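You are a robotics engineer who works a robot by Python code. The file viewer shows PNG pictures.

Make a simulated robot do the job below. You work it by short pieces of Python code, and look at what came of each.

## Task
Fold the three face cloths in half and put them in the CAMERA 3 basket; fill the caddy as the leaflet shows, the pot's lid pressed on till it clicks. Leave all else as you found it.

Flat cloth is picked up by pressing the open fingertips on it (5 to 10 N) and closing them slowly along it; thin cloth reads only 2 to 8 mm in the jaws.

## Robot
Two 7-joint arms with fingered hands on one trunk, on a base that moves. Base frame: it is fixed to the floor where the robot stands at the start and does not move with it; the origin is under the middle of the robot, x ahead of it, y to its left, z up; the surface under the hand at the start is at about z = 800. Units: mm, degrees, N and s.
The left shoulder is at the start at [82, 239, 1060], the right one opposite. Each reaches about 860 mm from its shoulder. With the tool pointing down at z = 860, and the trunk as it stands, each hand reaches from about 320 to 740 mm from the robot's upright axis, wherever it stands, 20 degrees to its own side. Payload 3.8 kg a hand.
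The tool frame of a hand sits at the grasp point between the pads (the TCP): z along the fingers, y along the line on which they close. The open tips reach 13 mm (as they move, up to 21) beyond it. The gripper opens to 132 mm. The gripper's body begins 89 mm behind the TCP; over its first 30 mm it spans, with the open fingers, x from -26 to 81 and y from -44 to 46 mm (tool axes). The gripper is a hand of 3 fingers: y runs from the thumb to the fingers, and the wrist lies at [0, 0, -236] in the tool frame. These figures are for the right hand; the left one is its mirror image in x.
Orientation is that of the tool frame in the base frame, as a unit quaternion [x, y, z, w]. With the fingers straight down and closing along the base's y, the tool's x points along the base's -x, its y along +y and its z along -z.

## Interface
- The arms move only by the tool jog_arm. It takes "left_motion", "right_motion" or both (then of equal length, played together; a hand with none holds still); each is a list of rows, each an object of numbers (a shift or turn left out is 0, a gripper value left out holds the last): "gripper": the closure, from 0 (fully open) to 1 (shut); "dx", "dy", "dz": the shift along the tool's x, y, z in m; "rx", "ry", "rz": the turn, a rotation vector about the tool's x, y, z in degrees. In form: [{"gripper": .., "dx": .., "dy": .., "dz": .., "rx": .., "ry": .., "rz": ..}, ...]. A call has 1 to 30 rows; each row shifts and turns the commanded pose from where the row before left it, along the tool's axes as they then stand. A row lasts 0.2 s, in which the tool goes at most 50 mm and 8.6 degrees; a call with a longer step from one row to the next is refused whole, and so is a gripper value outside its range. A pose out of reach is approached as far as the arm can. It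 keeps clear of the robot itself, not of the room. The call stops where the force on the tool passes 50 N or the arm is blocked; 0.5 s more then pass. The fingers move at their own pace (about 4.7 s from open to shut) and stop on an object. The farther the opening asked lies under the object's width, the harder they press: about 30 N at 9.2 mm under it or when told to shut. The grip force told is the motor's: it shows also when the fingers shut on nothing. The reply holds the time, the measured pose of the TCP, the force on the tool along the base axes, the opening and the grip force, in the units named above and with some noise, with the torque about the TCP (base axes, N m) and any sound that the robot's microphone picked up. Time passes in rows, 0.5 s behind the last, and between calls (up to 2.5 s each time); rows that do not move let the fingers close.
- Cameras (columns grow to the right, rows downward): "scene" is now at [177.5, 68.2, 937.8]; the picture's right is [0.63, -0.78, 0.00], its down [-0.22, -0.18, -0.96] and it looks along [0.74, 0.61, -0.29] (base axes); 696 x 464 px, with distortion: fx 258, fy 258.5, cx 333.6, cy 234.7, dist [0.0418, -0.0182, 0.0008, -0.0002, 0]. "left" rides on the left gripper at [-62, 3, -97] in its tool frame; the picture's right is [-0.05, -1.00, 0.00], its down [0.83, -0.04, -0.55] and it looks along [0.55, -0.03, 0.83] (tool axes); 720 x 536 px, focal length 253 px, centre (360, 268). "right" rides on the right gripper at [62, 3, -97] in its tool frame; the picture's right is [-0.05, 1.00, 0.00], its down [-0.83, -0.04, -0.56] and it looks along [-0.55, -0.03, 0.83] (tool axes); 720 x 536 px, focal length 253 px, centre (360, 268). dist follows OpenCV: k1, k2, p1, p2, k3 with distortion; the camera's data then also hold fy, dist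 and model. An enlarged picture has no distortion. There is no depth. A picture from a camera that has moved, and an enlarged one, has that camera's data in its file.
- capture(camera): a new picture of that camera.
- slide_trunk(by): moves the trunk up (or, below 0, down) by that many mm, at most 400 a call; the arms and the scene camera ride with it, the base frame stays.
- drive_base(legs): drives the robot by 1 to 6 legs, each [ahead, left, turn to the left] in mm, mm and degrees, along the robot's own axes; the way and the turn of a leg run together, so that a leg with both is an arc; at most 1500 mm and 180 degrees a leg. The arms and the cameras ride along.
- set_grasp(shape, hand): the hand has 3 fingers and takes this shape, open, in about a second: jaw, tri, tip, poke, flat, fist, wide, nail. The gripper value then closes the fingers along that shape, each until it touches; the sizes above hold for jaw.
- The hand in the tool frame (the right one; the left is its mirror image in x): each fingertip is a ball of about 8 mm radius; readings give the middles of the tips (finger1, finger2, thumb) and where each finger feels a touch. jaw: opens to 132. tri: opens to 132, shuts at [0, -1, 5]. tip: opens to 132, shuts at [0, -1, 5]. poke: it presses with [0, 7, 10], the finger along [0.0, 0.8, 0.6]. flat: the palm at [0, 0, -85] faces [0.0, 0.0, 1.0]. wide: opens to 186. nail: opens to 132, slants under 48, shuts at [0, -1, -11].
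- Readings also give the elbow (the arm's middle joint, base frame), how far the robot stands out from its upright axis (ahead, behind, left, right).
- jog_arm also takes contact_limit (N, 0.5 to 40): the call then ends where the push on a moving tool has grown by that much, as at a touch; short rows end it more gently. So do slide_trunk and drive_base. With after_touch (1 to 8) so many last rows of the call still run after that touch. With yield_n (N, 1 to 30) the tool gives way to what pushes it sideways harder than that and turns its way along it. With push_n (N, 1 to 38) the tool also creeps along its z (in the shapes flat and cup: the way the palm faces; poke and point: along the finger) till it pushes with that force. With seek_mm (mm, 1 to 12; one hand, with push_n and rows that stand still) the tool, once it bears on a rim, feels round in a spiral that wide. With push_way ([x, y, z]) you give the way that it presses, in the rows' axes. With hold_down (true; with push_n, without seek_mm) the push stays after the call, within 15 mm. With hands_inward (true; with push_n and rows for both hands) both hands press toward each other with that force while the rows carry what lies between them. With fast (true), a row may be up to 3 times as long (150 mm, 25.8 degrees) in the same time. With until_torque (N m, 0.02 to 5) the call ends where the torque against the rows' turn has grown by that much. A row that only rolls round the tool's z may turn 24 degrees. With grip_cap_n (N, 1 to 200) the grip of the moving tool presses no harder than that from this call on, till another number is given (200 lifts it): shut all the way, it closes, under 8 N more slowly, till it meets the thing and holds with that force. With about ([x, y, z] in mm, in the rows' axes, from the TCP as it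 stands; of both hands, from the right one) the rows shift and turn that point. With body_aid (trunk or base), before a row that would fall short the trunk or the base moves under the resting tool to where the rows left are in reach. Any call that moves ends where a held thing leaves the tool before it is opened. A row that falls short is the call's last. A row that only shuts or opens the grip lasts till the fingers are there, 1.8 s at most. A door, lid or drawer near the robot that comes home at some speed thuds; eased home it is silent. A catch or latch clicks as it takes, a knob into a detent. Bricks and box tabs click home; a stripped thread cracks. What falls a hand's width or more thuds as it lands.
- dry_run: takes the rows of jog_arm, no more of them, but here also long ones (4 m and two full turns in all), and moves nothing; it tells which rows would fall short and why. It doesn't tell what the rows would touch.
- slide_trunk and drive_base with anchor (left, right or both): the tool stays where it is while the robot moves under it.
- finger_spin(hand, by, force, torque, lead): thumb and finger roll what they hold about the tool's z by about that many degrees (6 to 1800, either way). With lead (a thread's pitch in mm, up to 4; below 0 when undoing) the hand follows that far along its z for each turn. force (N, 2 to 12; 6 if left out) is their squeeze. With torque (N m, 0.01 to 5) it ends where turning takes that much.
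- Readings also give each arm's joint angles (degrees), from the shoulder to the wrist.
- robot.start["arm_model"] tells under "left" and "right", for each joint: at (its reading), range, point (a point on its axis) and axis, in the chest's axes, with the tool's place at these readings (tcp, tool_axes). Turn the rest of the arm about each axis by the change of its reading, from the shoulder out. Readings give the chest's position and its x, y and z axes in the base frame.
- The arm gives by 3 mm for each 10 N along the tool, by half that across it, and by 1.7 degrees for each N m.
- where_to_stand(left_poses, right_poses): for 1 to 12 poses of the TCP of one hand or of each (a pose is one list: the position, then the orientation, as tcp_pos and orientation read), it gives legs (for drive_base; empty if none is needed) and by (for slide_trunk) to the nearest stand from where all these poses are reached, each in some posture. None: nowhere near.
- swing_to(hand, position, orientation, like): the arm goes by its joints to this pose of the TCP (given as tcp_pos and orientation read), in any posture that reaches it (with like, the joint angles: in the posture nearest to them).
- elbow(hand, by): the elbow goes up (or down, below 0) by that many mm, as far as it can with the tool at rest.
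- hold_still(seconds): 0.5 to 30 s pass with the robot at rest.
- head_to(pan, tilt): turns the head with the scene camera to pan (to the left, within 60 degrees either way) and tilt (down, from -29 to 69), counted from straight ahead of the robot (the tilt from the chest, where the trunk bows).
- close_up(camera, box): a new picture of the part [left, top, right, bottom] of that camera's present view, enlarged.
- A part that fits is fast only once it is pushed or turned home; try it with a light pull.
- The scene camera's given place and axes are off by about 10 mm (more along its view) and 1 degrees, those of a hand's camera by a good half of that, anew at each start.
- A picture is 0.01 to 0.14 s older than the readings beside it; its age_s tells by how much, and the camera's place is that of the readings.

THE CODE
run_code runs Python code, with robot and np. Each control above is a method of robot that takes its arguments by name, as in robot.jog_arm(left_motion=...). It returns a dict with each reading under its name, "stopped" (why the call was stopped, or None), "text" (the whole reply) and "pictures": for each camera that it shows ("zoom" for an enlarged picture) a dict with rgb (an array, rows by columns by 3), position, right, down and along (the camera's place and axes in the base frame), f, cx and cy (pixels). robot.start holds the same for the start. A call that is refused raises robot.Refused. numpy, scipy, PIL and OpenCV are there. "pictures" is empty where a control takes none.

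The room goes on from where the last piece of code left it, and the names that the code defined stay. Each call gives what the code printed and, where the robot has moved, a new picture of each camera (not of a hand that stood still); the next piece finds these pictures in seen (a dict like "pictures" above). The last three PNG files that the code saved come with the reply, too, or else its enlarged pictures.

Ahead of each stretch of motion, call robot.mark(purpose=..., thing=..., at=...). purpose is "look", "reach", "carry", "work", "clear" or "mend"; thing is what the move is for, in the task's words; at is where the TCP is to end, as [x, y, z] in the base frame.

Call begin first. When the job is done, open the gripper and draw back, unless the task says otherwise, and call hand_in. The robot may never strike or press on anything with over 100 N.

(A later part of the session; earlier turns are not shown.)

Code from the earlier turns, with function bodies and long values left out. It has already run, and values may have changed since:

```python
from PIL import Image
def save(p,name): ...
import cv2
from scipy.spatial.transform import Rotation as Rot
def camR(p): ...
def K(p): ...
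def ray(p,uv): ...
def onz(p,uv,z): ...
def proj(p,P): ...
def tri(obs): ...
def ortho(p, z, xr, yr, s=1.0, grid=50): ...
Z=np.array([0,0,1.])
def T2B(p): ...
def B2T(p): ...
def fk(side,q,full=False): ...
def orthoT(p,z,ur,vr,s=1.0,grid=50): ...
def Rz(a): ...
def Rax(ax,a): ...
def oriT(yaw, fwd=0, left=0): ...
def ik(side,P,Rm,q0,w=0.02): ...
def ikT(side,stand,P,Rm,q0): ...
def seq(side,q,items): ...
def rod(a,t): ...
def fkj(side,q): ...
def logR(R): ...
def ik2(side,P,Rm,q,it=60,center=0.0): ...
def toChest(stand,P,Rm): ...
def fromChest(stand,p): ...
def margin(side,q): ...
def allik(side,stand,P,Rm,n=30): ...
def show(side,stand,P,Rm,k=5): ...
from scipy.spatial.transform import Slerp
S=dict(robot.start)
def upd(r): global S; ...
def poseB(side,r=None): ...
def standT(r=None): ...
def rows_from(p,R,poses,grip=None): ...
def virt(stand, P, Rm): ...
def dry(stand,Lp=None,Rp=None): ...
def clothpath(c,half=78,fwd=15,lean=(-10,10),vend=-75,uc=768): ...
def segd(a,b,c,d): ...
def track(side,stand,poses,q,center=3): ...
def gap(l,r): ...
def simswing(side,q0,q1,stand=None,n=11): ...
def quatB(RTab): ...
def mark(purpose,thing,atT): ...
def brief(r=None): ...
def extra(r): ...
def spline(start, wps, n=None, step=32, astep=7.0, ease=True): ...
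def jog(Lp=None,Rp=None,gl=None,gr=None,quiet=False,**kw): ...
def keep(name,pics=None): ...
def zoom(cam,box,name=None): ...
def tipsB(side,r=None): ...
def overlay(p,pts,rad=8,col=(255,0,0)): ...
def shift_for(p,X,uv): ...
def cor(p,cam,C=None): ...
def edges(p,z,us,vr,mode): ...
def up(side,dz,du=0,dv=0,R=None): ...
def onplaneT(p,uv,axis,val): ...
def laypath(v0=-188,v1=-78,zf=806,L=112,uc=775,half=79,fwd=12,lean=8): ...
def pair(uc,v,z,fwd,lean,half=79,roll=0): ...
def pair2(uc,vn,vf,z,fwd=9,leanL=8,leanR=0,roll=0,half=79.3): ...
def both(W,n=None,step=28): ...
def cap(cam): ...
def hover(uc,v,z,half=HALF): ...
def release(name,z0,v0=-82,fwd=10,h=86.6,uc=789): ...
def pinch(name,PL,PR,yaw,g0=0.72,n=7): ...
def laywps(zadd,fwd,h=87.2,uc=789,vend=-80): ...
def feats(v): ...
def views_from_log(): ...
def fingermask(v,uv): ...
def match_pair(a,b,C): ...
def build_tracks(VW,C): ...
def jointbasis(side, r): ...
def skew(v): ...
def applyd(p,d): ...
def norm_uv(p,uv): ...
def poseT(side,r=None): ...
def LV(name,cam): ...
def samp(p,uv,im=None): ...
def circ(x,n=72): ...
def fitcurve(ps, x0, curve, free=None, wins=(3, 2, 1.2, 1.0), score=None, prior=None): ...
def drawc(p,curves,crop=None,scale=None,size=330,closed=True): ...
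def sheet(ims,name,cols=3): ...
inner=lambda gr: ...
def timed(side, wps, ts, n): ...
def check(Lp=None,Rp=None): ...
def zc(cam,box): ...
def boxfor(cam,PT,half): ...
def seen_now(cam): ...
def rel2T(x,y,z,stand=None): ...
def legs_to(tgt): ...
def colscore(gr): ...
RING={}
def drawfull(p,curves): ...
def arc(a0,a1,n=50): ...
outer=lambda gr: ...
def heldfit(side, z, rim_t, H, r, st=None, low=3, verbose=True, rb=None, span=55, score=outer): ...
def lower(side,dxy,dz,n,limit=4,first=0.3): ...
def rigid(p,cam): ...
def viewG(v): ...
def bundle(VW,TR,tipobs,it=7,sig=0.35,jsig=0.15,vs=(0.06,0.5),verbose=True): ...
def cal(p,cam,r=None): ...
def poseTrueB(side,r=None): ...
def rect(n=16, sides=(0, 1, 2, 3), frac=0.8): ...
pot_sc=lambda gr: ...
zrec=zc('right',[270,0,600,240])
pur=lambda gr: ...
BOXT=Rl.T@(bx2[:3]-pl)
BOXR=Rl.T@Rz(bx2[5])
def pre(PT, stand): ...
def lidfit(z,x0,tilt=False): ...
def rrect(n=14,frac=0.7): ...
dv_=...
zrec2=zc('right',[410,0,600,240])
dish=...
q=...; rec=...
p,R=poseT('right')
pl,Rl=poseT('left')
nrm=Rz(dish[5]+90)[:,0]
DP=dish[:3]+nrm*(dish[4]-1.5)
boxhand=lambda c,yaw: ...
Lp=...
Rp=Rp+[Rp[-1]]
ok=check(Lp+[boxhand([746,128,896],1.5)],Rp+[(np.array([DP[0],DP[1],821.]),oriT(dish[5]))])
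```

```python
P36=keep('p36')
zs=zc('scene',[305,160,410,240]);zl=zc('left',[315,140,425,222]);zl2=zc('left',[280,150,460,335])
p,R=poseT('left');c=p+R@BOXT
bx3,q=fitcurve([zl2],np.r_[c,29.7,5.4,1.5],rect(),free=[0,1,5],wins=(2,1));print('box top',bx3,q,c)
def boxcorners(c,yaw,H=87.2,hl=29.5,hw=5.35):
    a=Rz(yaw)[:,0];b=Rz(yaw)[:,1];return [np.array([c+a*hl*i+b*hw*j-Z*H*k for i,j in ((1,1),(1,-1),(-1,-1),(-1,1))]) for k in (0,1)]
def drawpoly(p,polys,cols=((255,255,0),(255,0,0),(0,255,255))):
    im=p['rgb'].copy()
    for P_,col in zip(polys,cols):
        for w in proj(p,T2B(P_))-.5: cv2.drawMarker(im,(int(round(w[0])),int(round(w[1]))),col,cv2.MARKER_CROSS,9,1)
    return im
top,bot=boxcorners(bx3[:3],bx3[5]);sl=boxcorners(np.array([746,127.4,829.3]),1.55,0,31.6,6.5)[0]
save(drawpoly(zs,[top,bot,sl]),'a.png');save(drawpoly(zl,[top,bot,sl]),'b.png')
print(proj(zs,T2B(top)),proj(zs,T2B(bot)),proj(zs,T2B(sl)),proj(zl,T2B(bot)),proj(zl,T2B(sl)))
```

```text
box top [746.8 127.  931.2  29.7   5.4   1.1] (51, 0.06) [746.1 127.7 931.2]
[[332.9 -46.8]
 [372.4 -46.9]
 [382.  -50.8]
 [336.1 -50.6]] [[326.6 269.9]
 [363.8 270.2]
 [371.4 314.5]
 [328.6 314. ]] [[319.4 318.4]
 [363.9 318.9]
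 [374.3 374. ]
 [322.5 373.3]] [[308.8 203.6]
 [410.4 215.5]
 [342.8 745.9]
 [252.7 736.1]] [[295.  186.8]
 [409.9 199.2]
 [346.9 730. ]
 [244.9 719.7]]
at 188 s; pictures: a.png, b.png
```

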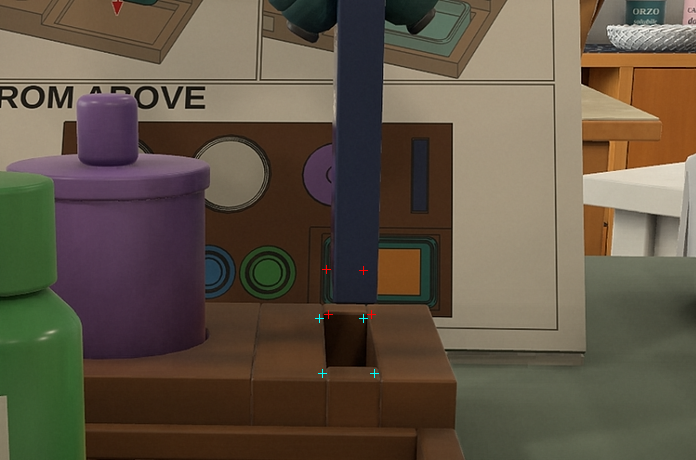

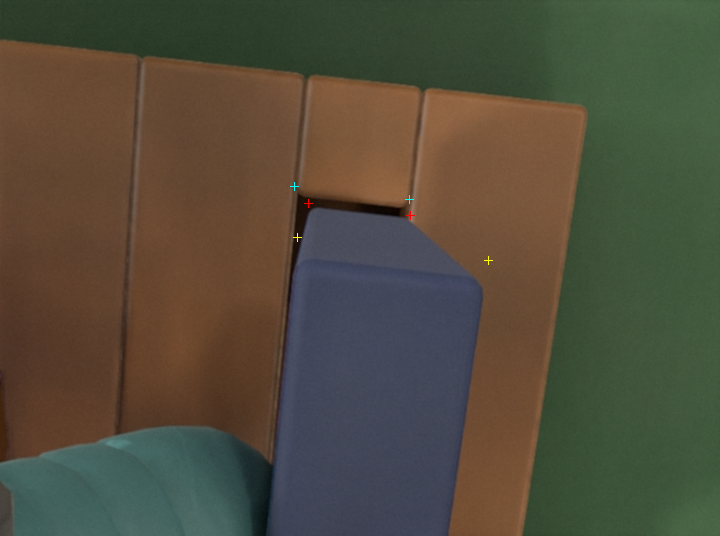

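```python
zd=zc('right',[215,115,405,295])
teal=lambda gr:-(gr[...,1]+gr[...,2]-1.2*gr[...,0])
d2,q=fitcurve([zd],dish,rect(n=14,frac=0.6,sides=(0,1,3)),free=[0,1,4,5],wins=(2,1.2),score=lambda gr:-gr[...,2]);print(d2,q)
save(drawfull(zd,[rect(n=28,frac=0.6)(d2)[0]]),'a.png')
orthoT(zd,821,(750,875),(-385,-260),5,grid=10).save('b.png')
```

```text
[ 963.4 -577.9  821.2   43.2  323.2   30.9] (13, 0.03)
at 188 s; pictures: a.png, b.png
```

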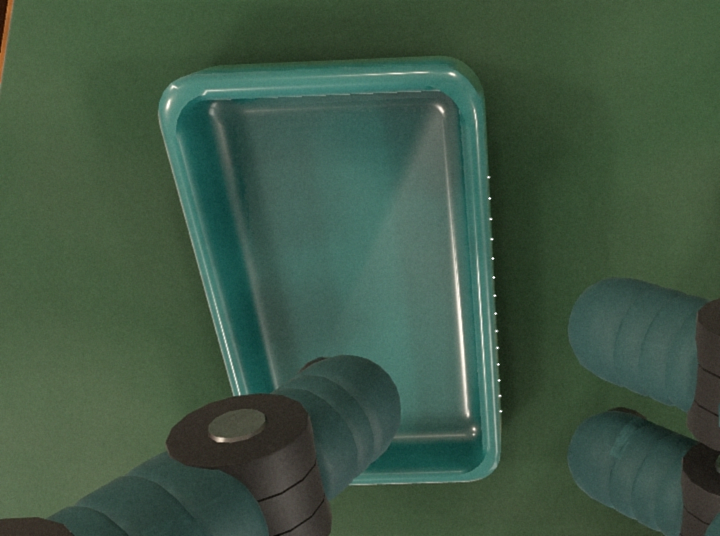

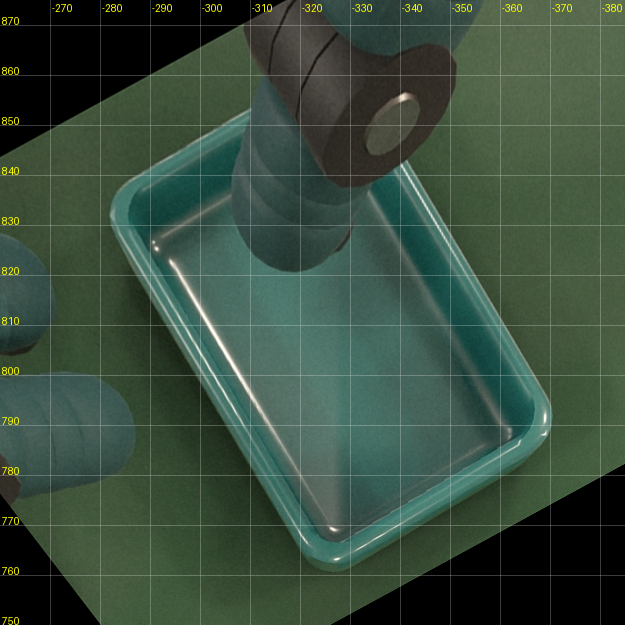

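```python
DISH=np.array([811.7,-325.9,821,43.6,28.2,31.2]);DP=np.array([798,-303.2,821.3])
p,R=poseT('left');n=10
Lp=[(p+np.array([-1.1*min(1,(i+1)/2),0.75*min(1,(i+1)/2),-41*(i+1)/n]),R) for i in range(n)]
pr,_=poseT('right');Rp=[(pr+(DP-pr)*min(1,(i+1)/8),oriT(31.2)) for i in range(n)]
r=jog(Lp,Rp,None,0.86,contact_limit=3)
print('box bottom z',(poseT('left')[0]+poseT('left')[1]@BOXT)[2]-87.2)
zoom('scene',[305,160,410,240],'a.png')
```

```text
t 190.6 stopped stopped in row 10 (left hand): the force on the tool changed by as much as was asked; the commanded pose now lies on the row's line, as far along as the tool got stand [118.3 104.5   9.3] chest [111.5, 163.2, 1067.5]
  left [743.6 127.3 887. ] x [-98.  -7. -21.] z [ 20.3   4.2 -97.8] open 7.2 grip 10.1 F [-0.4  0.6  0.9] q [123.  20. -76.  57. -96.  87. -32.]
  right [ 797.7 -303.5  822.3] x [-85. -52.   0.] z [   0.1   -0.5 -100. ] open 18.0 grip 0.1 F [-0.6  0.   0. ] q [ 95.  76. -67.  54. -86.  87.  68.]
  extra {'left_touch': [[-10.9, 5.1, 5.1], [12.1, 5.3, 4.1], [-0.5, -6.2, 3.8]], "left joints allow a turn about the tool's z of": [140.0, -200.0], "right joints allow a turn about the tool's z of": [100.0, -240.0], 'stops so far': 2, 'stopped in row 10 (left hand)': "the force on the tool changed by as much as was asked; the commanded pose now lies on the row's line, as far along as the tool got"}
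box bottom z 808.5600947098924
at 191 s; pictures: scene, right, left, a.png
```

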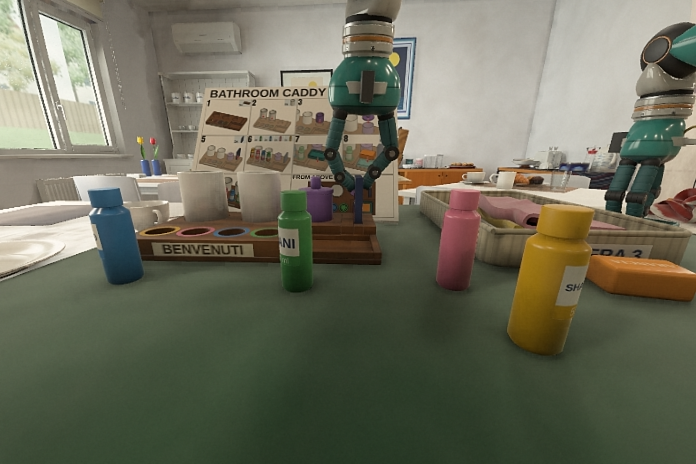

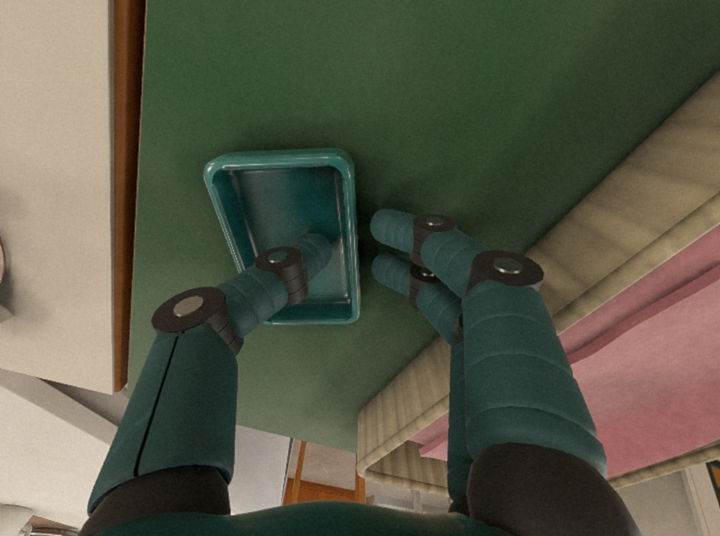

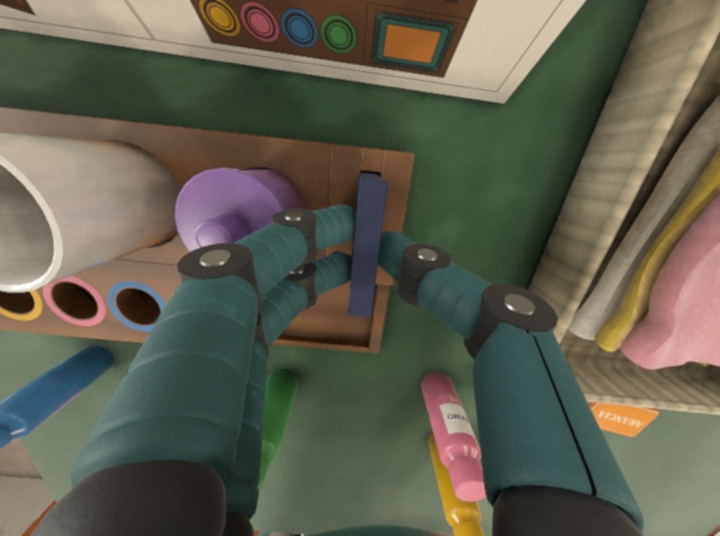

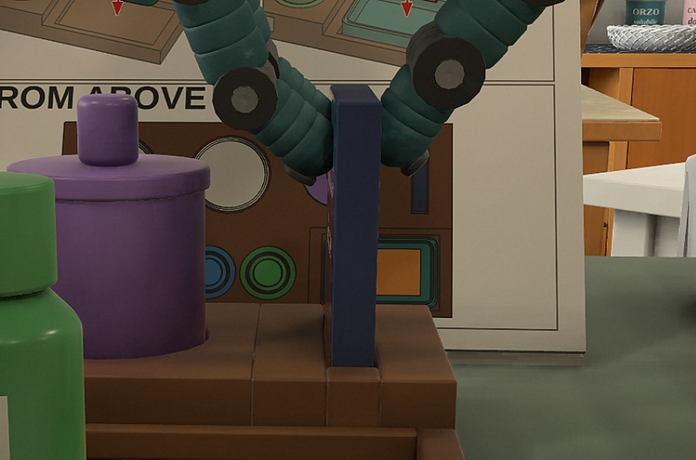

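```python
P37=keep('p37')
l33=LV('p33','left');l36=LV('p36','left');s36=LV('p36','scene');r26=LV('p26','right');r27=LV('p27','right');r29=LV('p29','right');l29=LV('p29','left');l23=LV('p23','left');l17=LV('p17','left');r18=LV('p18','right');r19=LV('p19','right');l18=LV('p18','left');s26=LV('p26','scene')
BV={'pink':[(l33,(706,291)),(l36,(453,438)),(r26,(535,209)),(r29,(609,224)),(l18,(142,211))],
    'yellow':[(l33,(680,361)),(l36,(456,498)),(r18,(127,129)),(l17,(603,180)),(r19,(249,431))],
    'green':[(l33,(546,291)),(l23,(479,214)),(l17,(421,81)),(r27,(445,398)),(r19,(22,378))],
    'blue':[(l36,(30,405)),(r26,(130,207)),(l29,(55,212)),(l17,(180,66)),(r27,(251,391))]}
BOT={};ims=[]
for nm,ob in BV.items():
    X,e=tri(ob);x,q=fitcurve([o[0] for o in ob],np.r_[B2T(X),11.5],circ,wins=(2,1.2));BOT[nm]=x;print(nm,B2T(X),e,x,q)
    ims+=[drawc(o[0],[circ(x)[0]],size=200) for o in ob]
sheet(ims,'a.png',5)
zr26c=LV('p26','right')
for nm in RING:
    x,q=fitcurve([l33,r26,LV('p31','left')] if nm in('blue','green') else [l33,r26,l29],np.r_[RING[nm][:2]+[1,-2],829.8,22.1],circ,free=[0,1],wins=(3,2,1.2));RING[nm]=x;print(nm,x,q)
# unwrap each bottle's side to find its label
def unwrap(p,c,r=14.8):
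    th=np.radians(np.arange(0,360,2.));zz=np.arange(875,805,-1.);T_,Z_=np.meshgrid(th,zz);P_=np.stack([c[0]+r*np.cos(T_),c[1]+r*np.sin(T_),Z_],-1)
    im=samp(p,proj(p,T2B(P_.reshape(-1,3))).reshape(len(zz),len(th),2));d=B2T(p['position'])[:2]-c[:2];vis=(np.cos(T_)*d[0]+np.sin(T_)*d[1])/np.linalg.norm(d)>0.15
    return np.clip(im*vis[...,None],0,255).astype(np.uint8)
rows_=[]
for nm,vs in (('pink',[s36,r29,l36,LV('p5','left')]),('yellow',[s36,r18,l36,LV('p18','scene')]),('green',[s36,s26,l33,l23]),('blue',[s36,l29,LV('p16','scene'),r26])):
    rows_+= [unwrap(p_,BOT[nm]) for p_ in vs]
sheet([cv2.resize(a,None,fx=1.5,fy=1.5) for a in rows_],'b.png',4)
```

```text
pink [591.1  34.5 891.8] [0.9, 1.5, 0.4, 1.7, 0.7] [590.   35.  892.7  11.5] (287, 0.42)
yellow [511.   10.2 891.9] [0.8, 0.8, 0.3, 0.6, 1.1] [510.6   9.7 892.8  11.4] (315, 0.39)
green [575.  187.1 892.5] [1.2, 2.0, 1.2, 0.5, 0.3] [574.4 186.  893.2  11.3] (274, 0.39)
blue [577.2 365.2 891.8] [0.2, 0.6, 1.2, 1.0, 1.0] [577.3 364.6 892.7  11.3] (264, 0.45)
yellow [657.  383.7 829.8  22.1] (207, 0.2)
pink [658.2 336.6 829.8  22.1] (154, 0.23)
blue [659.6 289.4 829.8  22.1] (216, 0.24)
green [660.8 242.5 829.8  22.1] (215, 0.29)
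at 191 s; pictures: a.png, b.png
```

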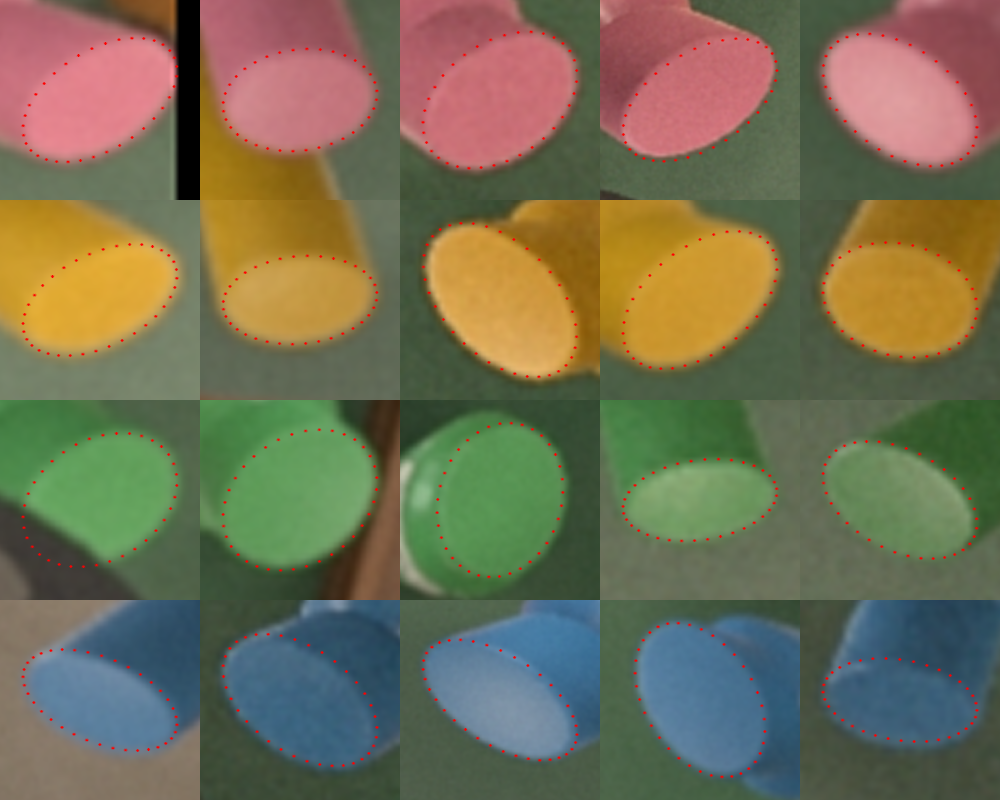

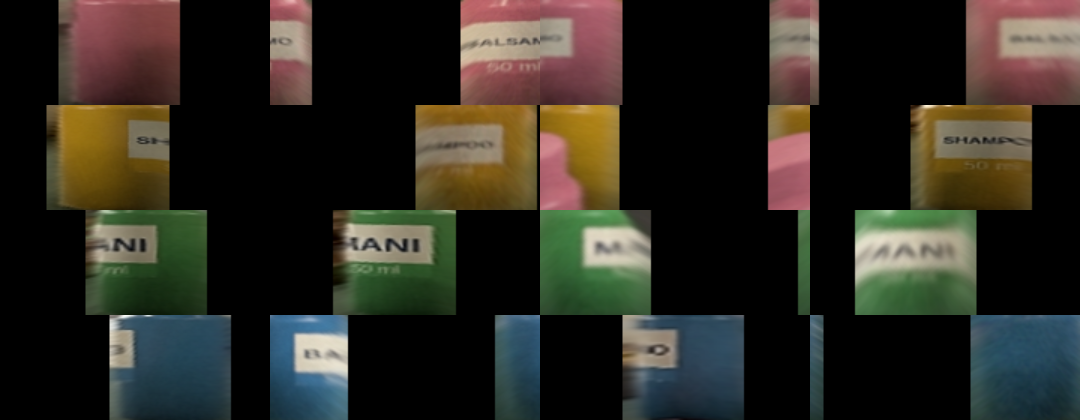

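```python
LAB={'green':137,'blue':107,'pink':328,'yellow':240};PY={'green':91.5,'blue':91.5,'pink':-88.5,'yellow':-88.5}
def pickyaw(nm):
    d=(181.5-LAB[nm]+180)%360-180;return PY[nm]-d
print({n:pickyaw(n) for n in LAB})
def capoff(yaw): return -oriT(yaw)@np.array([0,1.0,0])   # the cap settles 1 mm toward the two fingers
p,R=poseT('left');y=pickyaw('green');tg=np.r_[BOT['green'][:2],922]
Lp=timed('left',[(p+[0,0,0.5],R),(p+[-2,0,30],R),([700,140,945],oriT(15,8)),(tg+[20,-5,12],oriT(y-6,1)),(tg,oriT(y))],[2,4,7,12,14],14)
if check(Lp,None):
    mark('reach','green bottle',tg-[0,0,32]);r=jog(Lp,None,[0.86]*4+[0.7]*10)
def capfit(nm,half=45):
    z=zc('left',boxfor('left',BOT[nm][:3],half));x,q=fitcurve([z],np.r_[BOT[nm][:3],11.3],circ,free=[0,1],wins=(2.5,1.5,0.8));print(nm,'cap',x,q);save(drawfull(z,[circ(x)[0]]),'a.png');return x
cx=capfit('green')
```

```text
{'green': 47.0, 'blue': 17.0, 'pink': 58.0, 'yellow': -30.0}
left 14 max step 26 mm 5.4 deg
every row is in reach
left 
t 194.6 stopped None stand [118.3 104.5   9.3] chest [111.6, 163.2, 1067.5]
  left [573.7 186.7 920.8] x [-68. -73.   0.] z [   0.1   -0.1 -100. ] open 37.8 grip 0.1 F [ 0.1  0.4 -0.1] q [119.  43. -69. 101. -81.  96.  33.]
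  right [ 797.8 -303.5  822.4] x [-85. -52.   0.] z [   0.1   -0.5 -100. ] open 18.0 grip 0.1 F [-0.7 -0.1 -0.2] q [ 95.  76. -67.  54. -86.  87.  68.]
  extra {"left joints allow a turn about the tool's z of": [200.0, -140.0], 'stops so far': 2}
green cap [574.7 185.9 893.2  11.3] (59, 0.08)
at 195 s; pictures: scene, left, a.png
```

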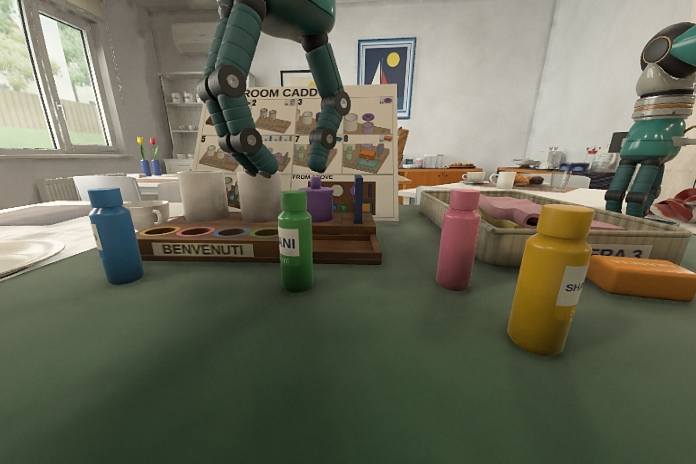

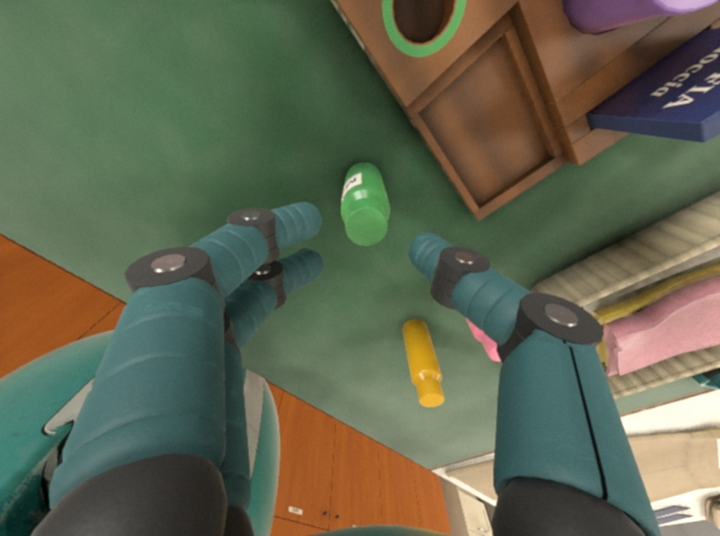

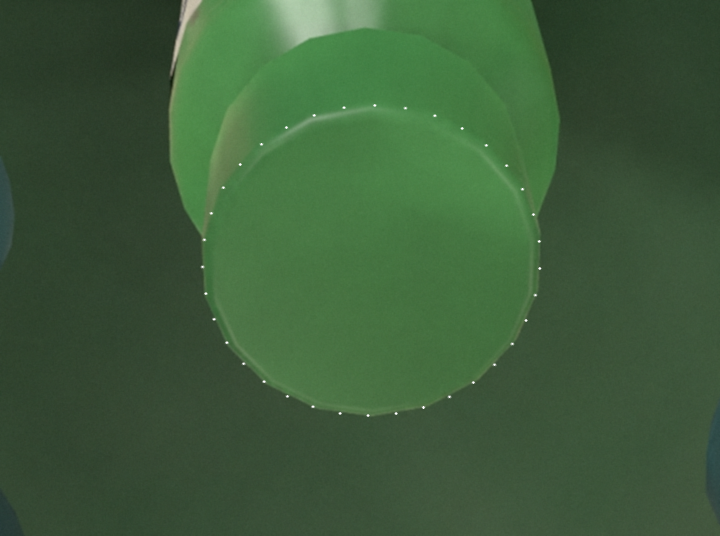

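```python
def grab_bottle(nm,cx):
    y=pickyaw(nm);R=oriT(y);tg=np.r_[cx[:2],891.3]-R@np.array([0,1.6,0])
    r=jog(timed('left',[(tg,R)],[3],3),None,0.74,quiet=True)
    r=upd(robot.jog_arm(left_motion=[{'gripper':1.0}],grip_cap_n=12));brief();print(r.get('left_touch'))
    z=zc('left',[305,140,425,290]);p,R=poseT('left')
    x,q=fitcurve([z],np.r_[cx[:3],11.3],circ,free=[0,1],wins=(2,1.2,0.8));d=B2T(z['position'])-x[:3];a=np.degrees(np.arctan2(d[1],d[0]))
    b,qb=fitcurve([z],[cx[0],cx[1],803.5,14.7],arc(a-60,a+60),free=[0,1],wins=(2.5,1.5,0.8))
    print('cap',x,q,R.T@(x[:3]-p),'foot',b,qb,R.T@(b[:3]-p));save(drawfull(z,[circ(x)[0],arc(a-60,a+60)(b)[0]]),'a.png')
    return R.T@(x[:3]-p),R.T@(b[:3]-p)
def over_ring(nm,foot,z=846):
    R=oriT(PY[nm]);return np.r_[RING[nm][:2],z]-R@foot,R
def ringfit(nm,capT,footT,span=100):
    z=zc('left',[295,125,435,290]);p,R=poseT('left')
    x,q=fitcurve([z],np.r_[p+R@capT,11.3],circ,free=[0,1],wins=(2,1.2,0.8));d=B2T(z['position'])-x[:3];a=np.degrees(np.arctan2(d[1],d[0]))
    b,qb=fitcurve([z],np.r_[p+R@footT,14.7],arc(a-60,a+60),free=[0,1],wins=(1.5,1,0.6))
    h,qh=fitcurve([z],RING[nm],arc(a-span,a+span),free=[0,1],wins=(2,1.2,0.8))
    print('cap',R.T@(x[:3]-p),q,'foot',b,qb,R.T@(b[:3]-p),'ring',h,qh,'-> move',(h-b)[:2])
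    save(drawfull(z,[circ(x)[0],arc(a-60,a+60)(b)[0],arc(a-span,a+span)(h)[0]]),'b.png');return (h-b)[:2]
capT,footT=grab_bottle('green',cx)
p,R=poseT('left');t,Rt=over_ring('green',footT)
Lp=timed('left',[(p+[0,0,22],R),(p+[25,16,52],oriT(62)),(t+[-8,-5,10],oriT(88)),(t,Rt)],[2,5,9,11],11)
if S['left_grip_force']>8 and check(Lp,None):
    mark('carry','green bottle',t-[0,0,35]);r=jog(Lp,None);mv=ringfit('green',capT,footT);zoom('scene',[225,170,325,250],'c.png')
```

```text
extra {"left joints allow a turn about the tool's z of": [200.0, -140.0], 'stops so far': 2}
t 197.2 stopped None stand [118.3 104.5   9.3] chest [111.7, 163.2, 1067.5]
  left [576.7 184.3 891. ] x [-68. -73.   0.] z [  -0.1   -0.3 -100. ] open 14.7 grip 9.1 F [-0.1  0.5  0. ] q [116.  42. -70. 101. -84.  94.  33.]
  right [ 797.8 -303.5  822.4] x [-85. -52.   0.] z [   0.1   -0.5 -100. ] open 18.0 grip 0.1 F [-0.5 -0.  -0.2] q [ 95.  76. -67.  54. -86.  87.  68.]
[[-7.1, 11.2, 4.5], [7.6, 12.4, 4.3], [-1.2, -8.8, 4.0]]
cap [575.  185.7 893.2  11.3] (63, 0.12) [ 0.1  2.1 -2.2] foot [576.1 185.4 803.5  14.7] (50, 0.06) [-0.7  1.4 87.5]
left 11 max step 19 mm 6.5 deg
every row is in reach
left 
t 199.8 stopped None stand [118.3 104.5   9.3] chest [111.8, 163.2, 1067.5]
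  left [662.3 242.  933.8] x [   2. -100.   -0.] z [   0.2    0.3 -100. ] open 13.8 grip 11.7 F [-0.2  0.3 -0.8] q [120.  44. -71.  81. -83.  97.  57.]
  right [ 797.9 -303.5  822.3] x [-85. -52.   0.] z [   0.1   -0.5 -100. ] open 18.0 grip 0.1 F [-0.6  0.1 -0.2] q [ 95.  76. -67.  54. -86.  87.  68.]
  extra {'left_touch': [[-6.6, 11.0, 5.4], [6.9, 11.4, 4.6], [0.3, -8.7, 3.7]], "left joints allow a turn about the tool's z of": [230.0, -110.0], 'stops so far': 2}
cap [-0.   2.  -2.2] (63, 0.15) foot [660.7 243.4 846.3  14.7] (50, 0.06) [-1.2  1.8 87.5] ring [660.7 243.  829.8  22.1] (50, 0.09) -> move [ 0.  -0.4]
at 200 s; pictures: scene, left, a.png, b.png, c.png
```

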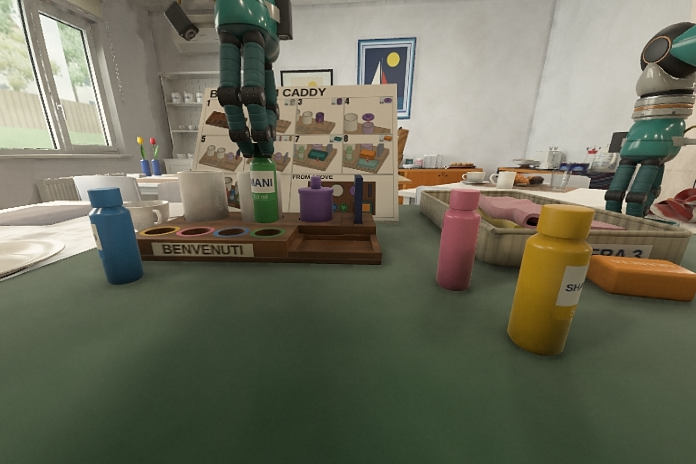

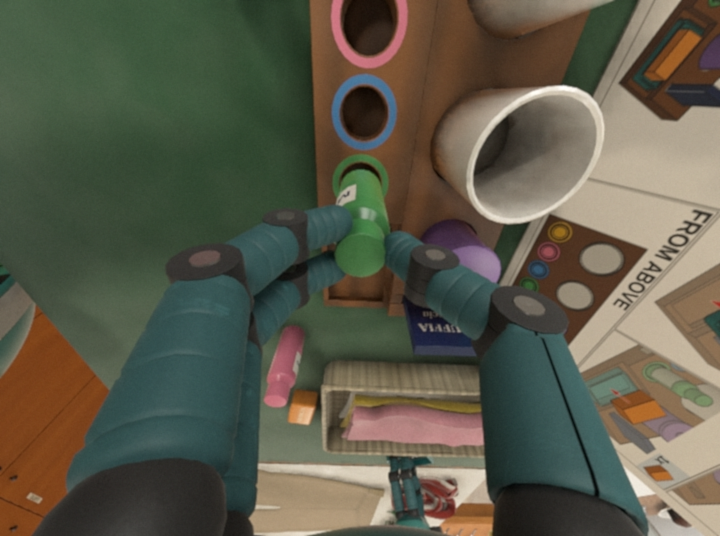

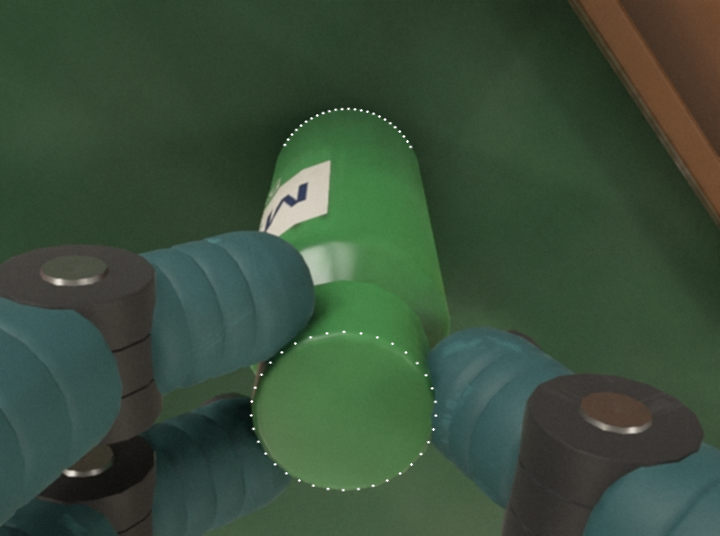

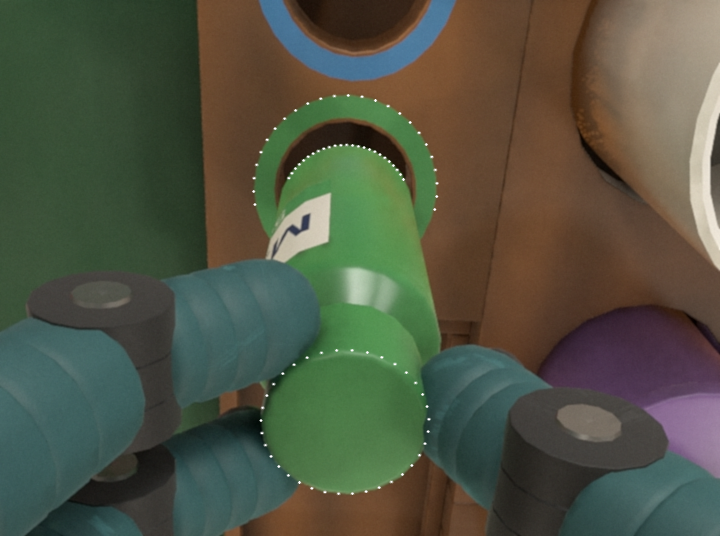

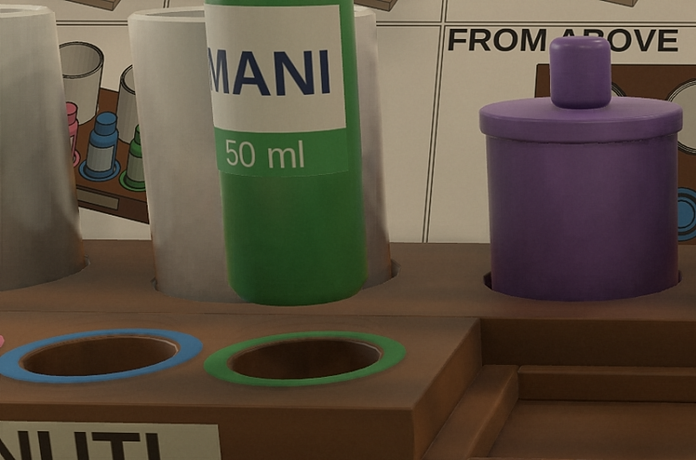

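```python
def seat(mv,footT):
    p,R=poseT('left');zb=(p+R@footT)[2]-2.5
    r=lower('left',mv,zb-809+5,9,limit=3.5);p,R=poseT('left');zb=(p+R@footT)[2]-2.5;print('bottle bottom z',zb);return zb<811.5
ok=seat([0,-0.2],footT)
if ok:
    p,R=poseT('left');y=pickyaw('blue');tg=np.r_[BOT['blue'][:2],922]
    Lp=timed('left',[(p+[0,0,0.5],R),(p+[0,0,28],R),(p+[-30,45,42],oriT(62)),(tg+[6,-9,8],oriT(y+6)),(tg,oriT(y))],[2,4,8,13,15],15)
    if check(Lp,None):
        mark('reach','blue bottle',tg-[0,0,31]);r=jog(Lp,None,[0.78]*4+[0.72]*11);cx=capfit('blue')
```

```text
t 202.3 stopped stopped in row 9 (left hand): the force on the tool changed by as much as was asked; the commanded pose now lies on the row's line, as far along as the tool got stand [118.3 104.5   9.3] chest [111.6, 163.2, 1067.5]
  left [661.3 240.8 898.3] x [   2. -100.   -0.] z [   0.2    0.3 -100. ] open 14.1 grip 11.8 F [ 0.2  0.5 -0.1] q [117.  44. -72.  83. -85.  94.  58.]
  right [ 797.8 -303.5  822.2] x [-85. -52.   0.] z [   0.1   -0.5 -100. ] open 18.0 grip 0.1 F [-0.6  0.2 -0.2] q [ 95.  76. -67.  54. -86.  87.  68.]
  extra {'left_touch': [[-7.0, 10.5, 4.1], [7.5, 11.5, 5.3], [0.1, -8.7, 4.2]], "left joints allow a turn about the tool's z of": [230.0, -110.0], 'stops so far': 2, 'stopped in row 9 (left hand)': "the force on the tool changed by as much as was asked; the commanded pose now lies on the row's line, as far along as the tool got"}
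bottle bottom z 808.3049496634558
left 15 max step 20 mm 7.8 deg
every row is in reach
left 
t 206.6 stopped None stand [118.3 104.5   9.3] chest [111.7, 163.2, 1067.5]
  left [577.3 364.9 921.6] x [-96. -29.   0.] z [  -0.3   -0.1 -100. ] open 35.4 grip 0.0 F [-0.2  0.3  0. ] q [109.  69. -62. 107. -81.  98. -17.]
  right [ 797.9 -303.5  822.4] x [-85. -52.   0.] z [   0.1   -0.5 -100. ] open 18.0 grip 0.0 F [-0.6  0.2 -0.2] q [ 95.  76. -67.  54. -86.  87.  68.]
  extra {"left joints allow a turn about the tool's z of": [150.0, -190.0], 'stops so far': 2}
blue cap [577.8 363.8 892.7  11.3] (60, 0.08)
at 207 s; pictures: scene, left, a.png
```

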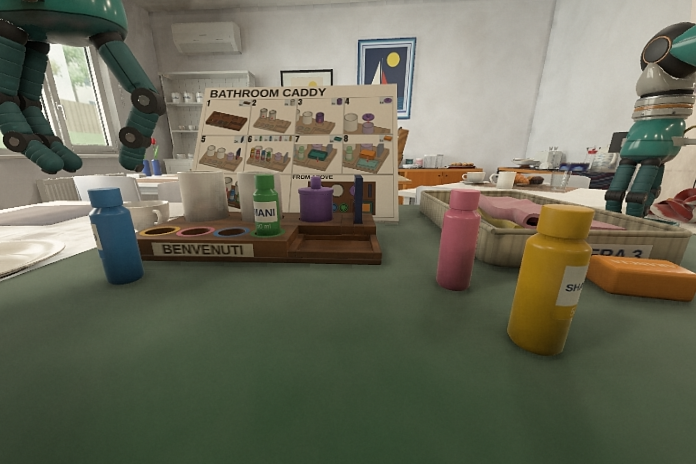

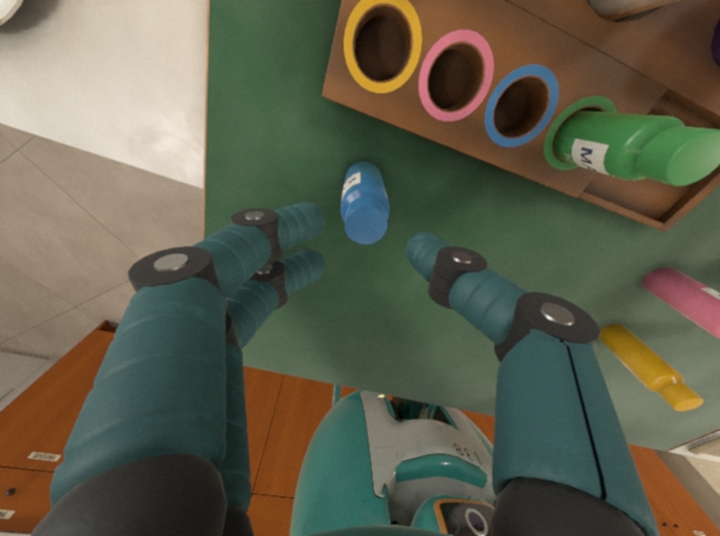

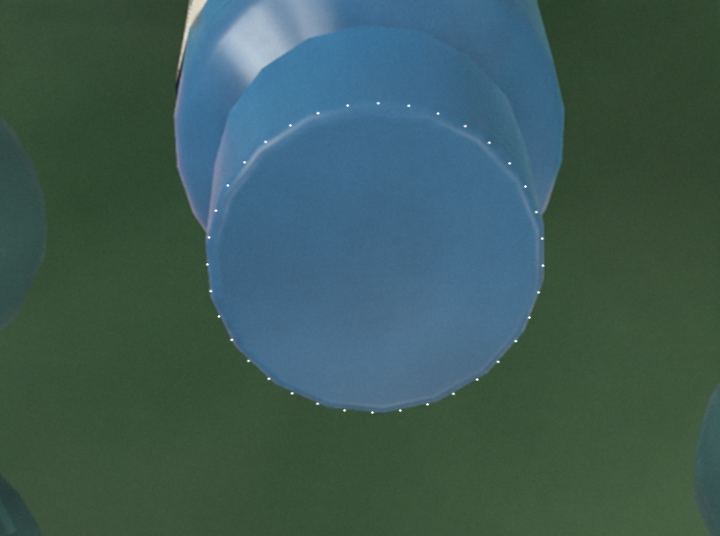

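```python
capT,footT=grab_bottle('blue',cx)
p,R=poseT('left');t,Rt=over_ring('blue',footT)
Lp=timed('left',[(p+[0,0,22],oriT(20)),(p+[24,-20,54],oriT(44)),(t+[-8,9,10],oriT(84)),(t,Rt)],[2,5,11,13],13)
if S['left_grip_force']>7 and check(Lp,None):
    mark('carry','blue bottle',t-[0,0,35]);r=jog(Lp,None);mv=ringfit('blue',capT,footT)
```

```text
extra {"left joints allow a turn about the tool's z of": [150.0, -190.0], 'stops so far': 2}
t 209.0 stopped None stand [118.3 104.5   9.3] chest [111.7, 163.2, 1067.7]
  left [578.4 361.7 890.6] x [-96. -30.   0.] z [  -0.3   -0.2 -100. ] open 13.5 grip 8.4 F [-0.2  0.3  0.1] q [106.  68. -65. 108. -84.  94. -17.]
  right [ 797.9 -303.4  822.3] x [-85. -52.   0.] z [   0.1   -0.5 -100. ] open 18.0 grip 0.0 F [-0.5  0.1 -0.3] q [ 95.  76. -67.  54. -86.  87.  68.]
[[-7.8, 11.8, 5.0], [7.3, 11.1, 5.0], [0.5, -9.7, 3.9]]
cap [578.1 364.5 892.7  11.3] (66, 0.12) [-0.5  2.8 -2.1] foot [578.2 363.3 803.5  14.7] (50, 0.06) [-0.6  1.7 87.1]
left 13 max step 18 mm 8.0 deg
every row is in reach
left 
t 212.1 stopped None stand [118.3 104.5   9.3] chest [111.6, 163.3, 1067.6]
  left [661.3 289.6 933.4] x [   2. -100.   -0.] z [   0.9    0.3 -100. ] open 14.1 grip 8.6 F [-0.1  0.8 -0.5] q [118.  50. -70.  84. -83.  98.  53.]
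  right [ 797.9 -303.4  822.4] x [-85. -52.   0.] z [   0.1   -0.5 -100. ] open 18.0 grip 0.1 F [-0.5  0.1 -0.3] q [ 95.  76. -67.  54. -86.  87.  68.]
  extra {'left_touch': [[-7.5, 10.3, 5.0], [7.6, 10.7, 5.4], [-0.4, -8.7, 3.7]], "left joints allow a turn about the tool's z of": [220.0, -120.0], 'stops so far': 2}
cap [-0.4  2.4 -2.1] (68, 0.18) foot [661.5 291.3 846.3  14.7] (48, 0.07) [-1.5  0.5 87.1] ring [659.4 289.9 829.8  22.1] (50, 0.06) -> move [-2.1 -1.4]
at 212 s; pictures: scene, left, a.png, b.png
```

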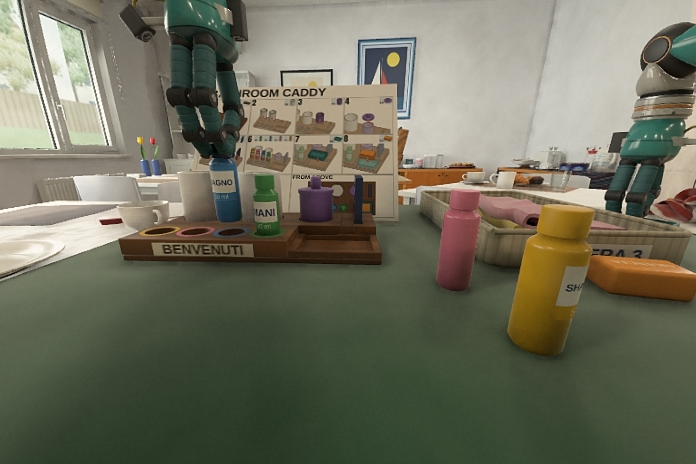

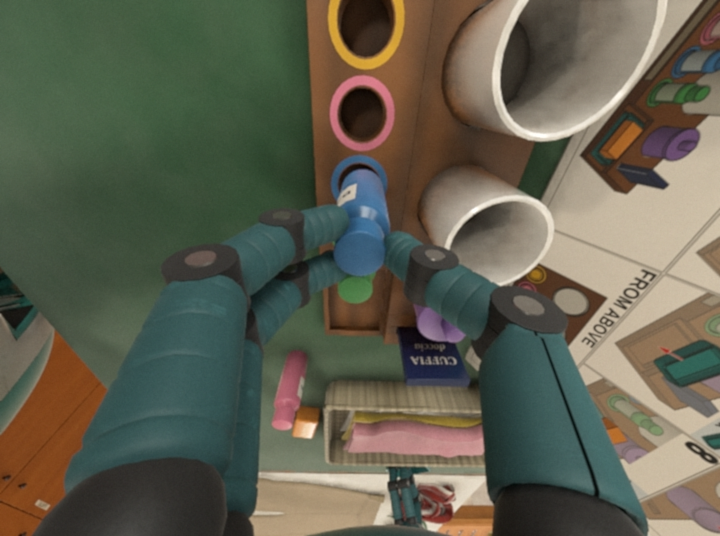

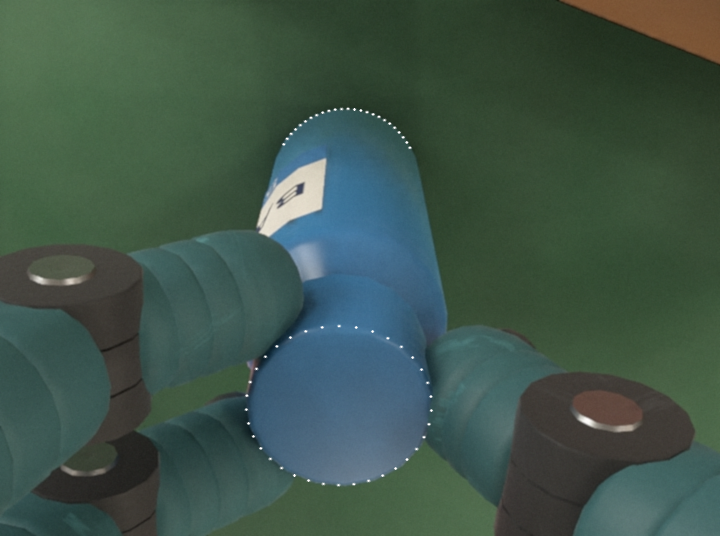

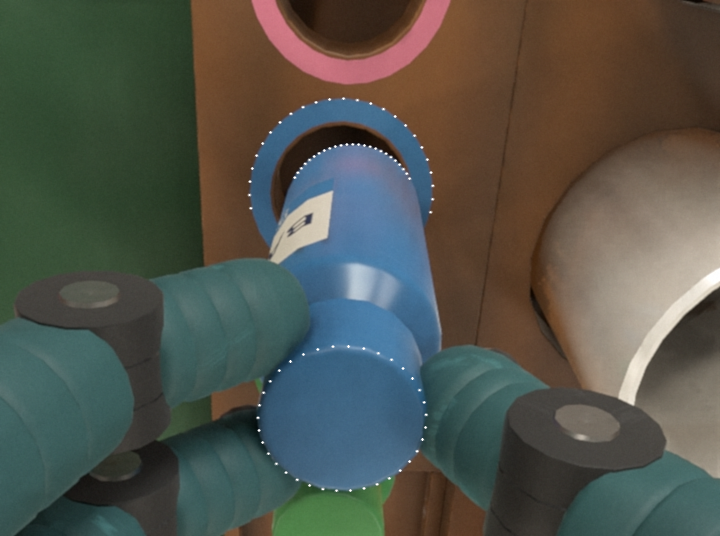

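```python
def ringfit(nm,capT,footT,span=100):
    z=zc('left',[295,125,435,290]);p,R=poseT('left')
    x,q=fitcurve([z],np.r_[p+R@capT,11.3],circ,free=[0,1],wins=(2,1.2,0.8));d=B2T(z['position'])-x[:3];a=np.degrees(np.arctan2(d[1],d[0]))
    b,qb=fitcurve([z],np.r_[p+R@footT,14.7],arc(a-60,a+60),free=[0,1],wins=(1.8,1,0.6))
    h,qh=fitcurve([z],RING[nm],arc(a-span,a+span),free=[0,1],wins=(2,1.2,0.8))
    print('cap',R.T@(x[:3]-p),q,'foot',b,qb,R.T@(b[:3]-p),'ring',h,qh,'-> move',(h-b)[:2])
    save(drawfull(z,[circ(x)[0],arc(a-60,a+60)(b)[0],arc(a-span,a+span)(h)[0]]),'b.png');return x[:3],b[:3],h[:3]
def seat2(x,b,h):
    p,R=poseT('left');fT=R.T@(b-p);ax=(x-b)/np.linalg.norm(x-b);dR=Rot.from_rotvec(np.cross(ax,Z)*0.7).as_matrix();R2=dR@R
    zb=b[2]-2.5;n=9;ps=[]
    for i in range(n):
        f=min(1,(i+1)/2);Ri=Slerp([0,1],Rot.from_matrix([R,R2]))(f).as_matrix();foot=np.r_[b[:2]+(h[:2]-b[:2])*f,b[2]-(zb-809+5)*(i+1)/n];ps.append((foot-Ri@fT,Ri))
    r=jog(ps,None,contact_limit=3.5);p,R=poseT('left');zb=(p+R@fT)[2]-2.5;print('bottle bottom z',zb);return zb<811.5
ok=seat2(*ringfit('blue',capT,footT))
if ok:
    p,R=poseT('left');y=pickyaw('pink');tg=np.r_[BOT['pink'][:2],922]
    Lp=timed('left',[(p+[0,0,0.5],R),(p+[0,0,28],R),(p+[-25,-70,45],oriT(82)),(tg+[5,25,10],oriT(y+3)),(tg,oriT(y))],[2,4,7,13,15],15)
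    if check(Lp,None):
        mark('reach','pink bottle',tg-[0,0,31]);r=jog(Lp,None,[0.78]*4+[0.72]*11);cx=capfit('pink')
```

```text
cap [-0.4  2.4 -2.1] (65, 0.18) foot [661.5 291.3 846.3  14.7] (48, 0.06) [-1.5  0.5 87.1] ring [659.4 289.9 829.8  22.1] (50, 0.05) -> move [-2.1 -1.4]
t 214.7 stopped stopped in row 9 (left hand): the force on the tool changed by as much as was asked; the commanded pose now lies on the row's line, as far along as the tool got stand [118.3 104.5   9.3] chest [111.5, 163.1, 1067.6]
  left [660.8 288.6 897.8] x [   2. -100.    1.] z [  -1.4   -0.6 -100. ] open 13.5 grip 10.7 F [-0.4  0.8  1.2] q [115.  50. -71.  84. -84.  95.  53.]
  right [ 797.7 -303.5  822.3] x [-85. -52.   0.] z [   0.1   -0.5 -100. ] open 18.0 grip 0.1 F [-0.5 -0.1 -0.2] q [ 95.  76. -67.  54. -86.  87.  68.]
  extra {'left_touch': [[-8.1, 11.6, 4.8], [7.2, 11.1, 4.8], [-0.4, -7.6, 3.5]], "left joints allow a turn about the tool's z of": [220.0, -120.0], 'stops so far': 2, 'stopped in row 9 (left hand)': "the force on the tool changed by as much as was asked; the commanded pose now lies on the row's line, as far along as the tool got"}
bottle bottom z 808.206747709739
left 15 max step 31 mm 3.5 deg
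every row is in reach
left 
t 218.9 stopped None stand [118.3 104.5   9.3] chest [111.7, 163.1, 1067.6]
  left [591.9  34.5 923.9] x [-53. -85.   0.] z [  -0.1   -0.4 -100. ] open 35.4 grip 0.0 F [-0.2  0.5 -0.1] q [126.  17. -70.  74. -84.  96.  44.]
  right [ 797.9 -303.5  822.3] x [-85. -52.   0.] z [   0.1   -0.5 -100. ] open 18.0 grip 0.0 F [-0.6 -0.1 -0.3] q [ 95.  76. -67.  54. -86.  87.  68.]
  extra {"left joints allow a turn about the tool's z of": [210.0, -130.0], 'stops so far': 2}
pink cap [589.9  35.4 892.7  11.3] (51, 0.06)
at 219 s; pictures: scene, left, b.png, a.png
```

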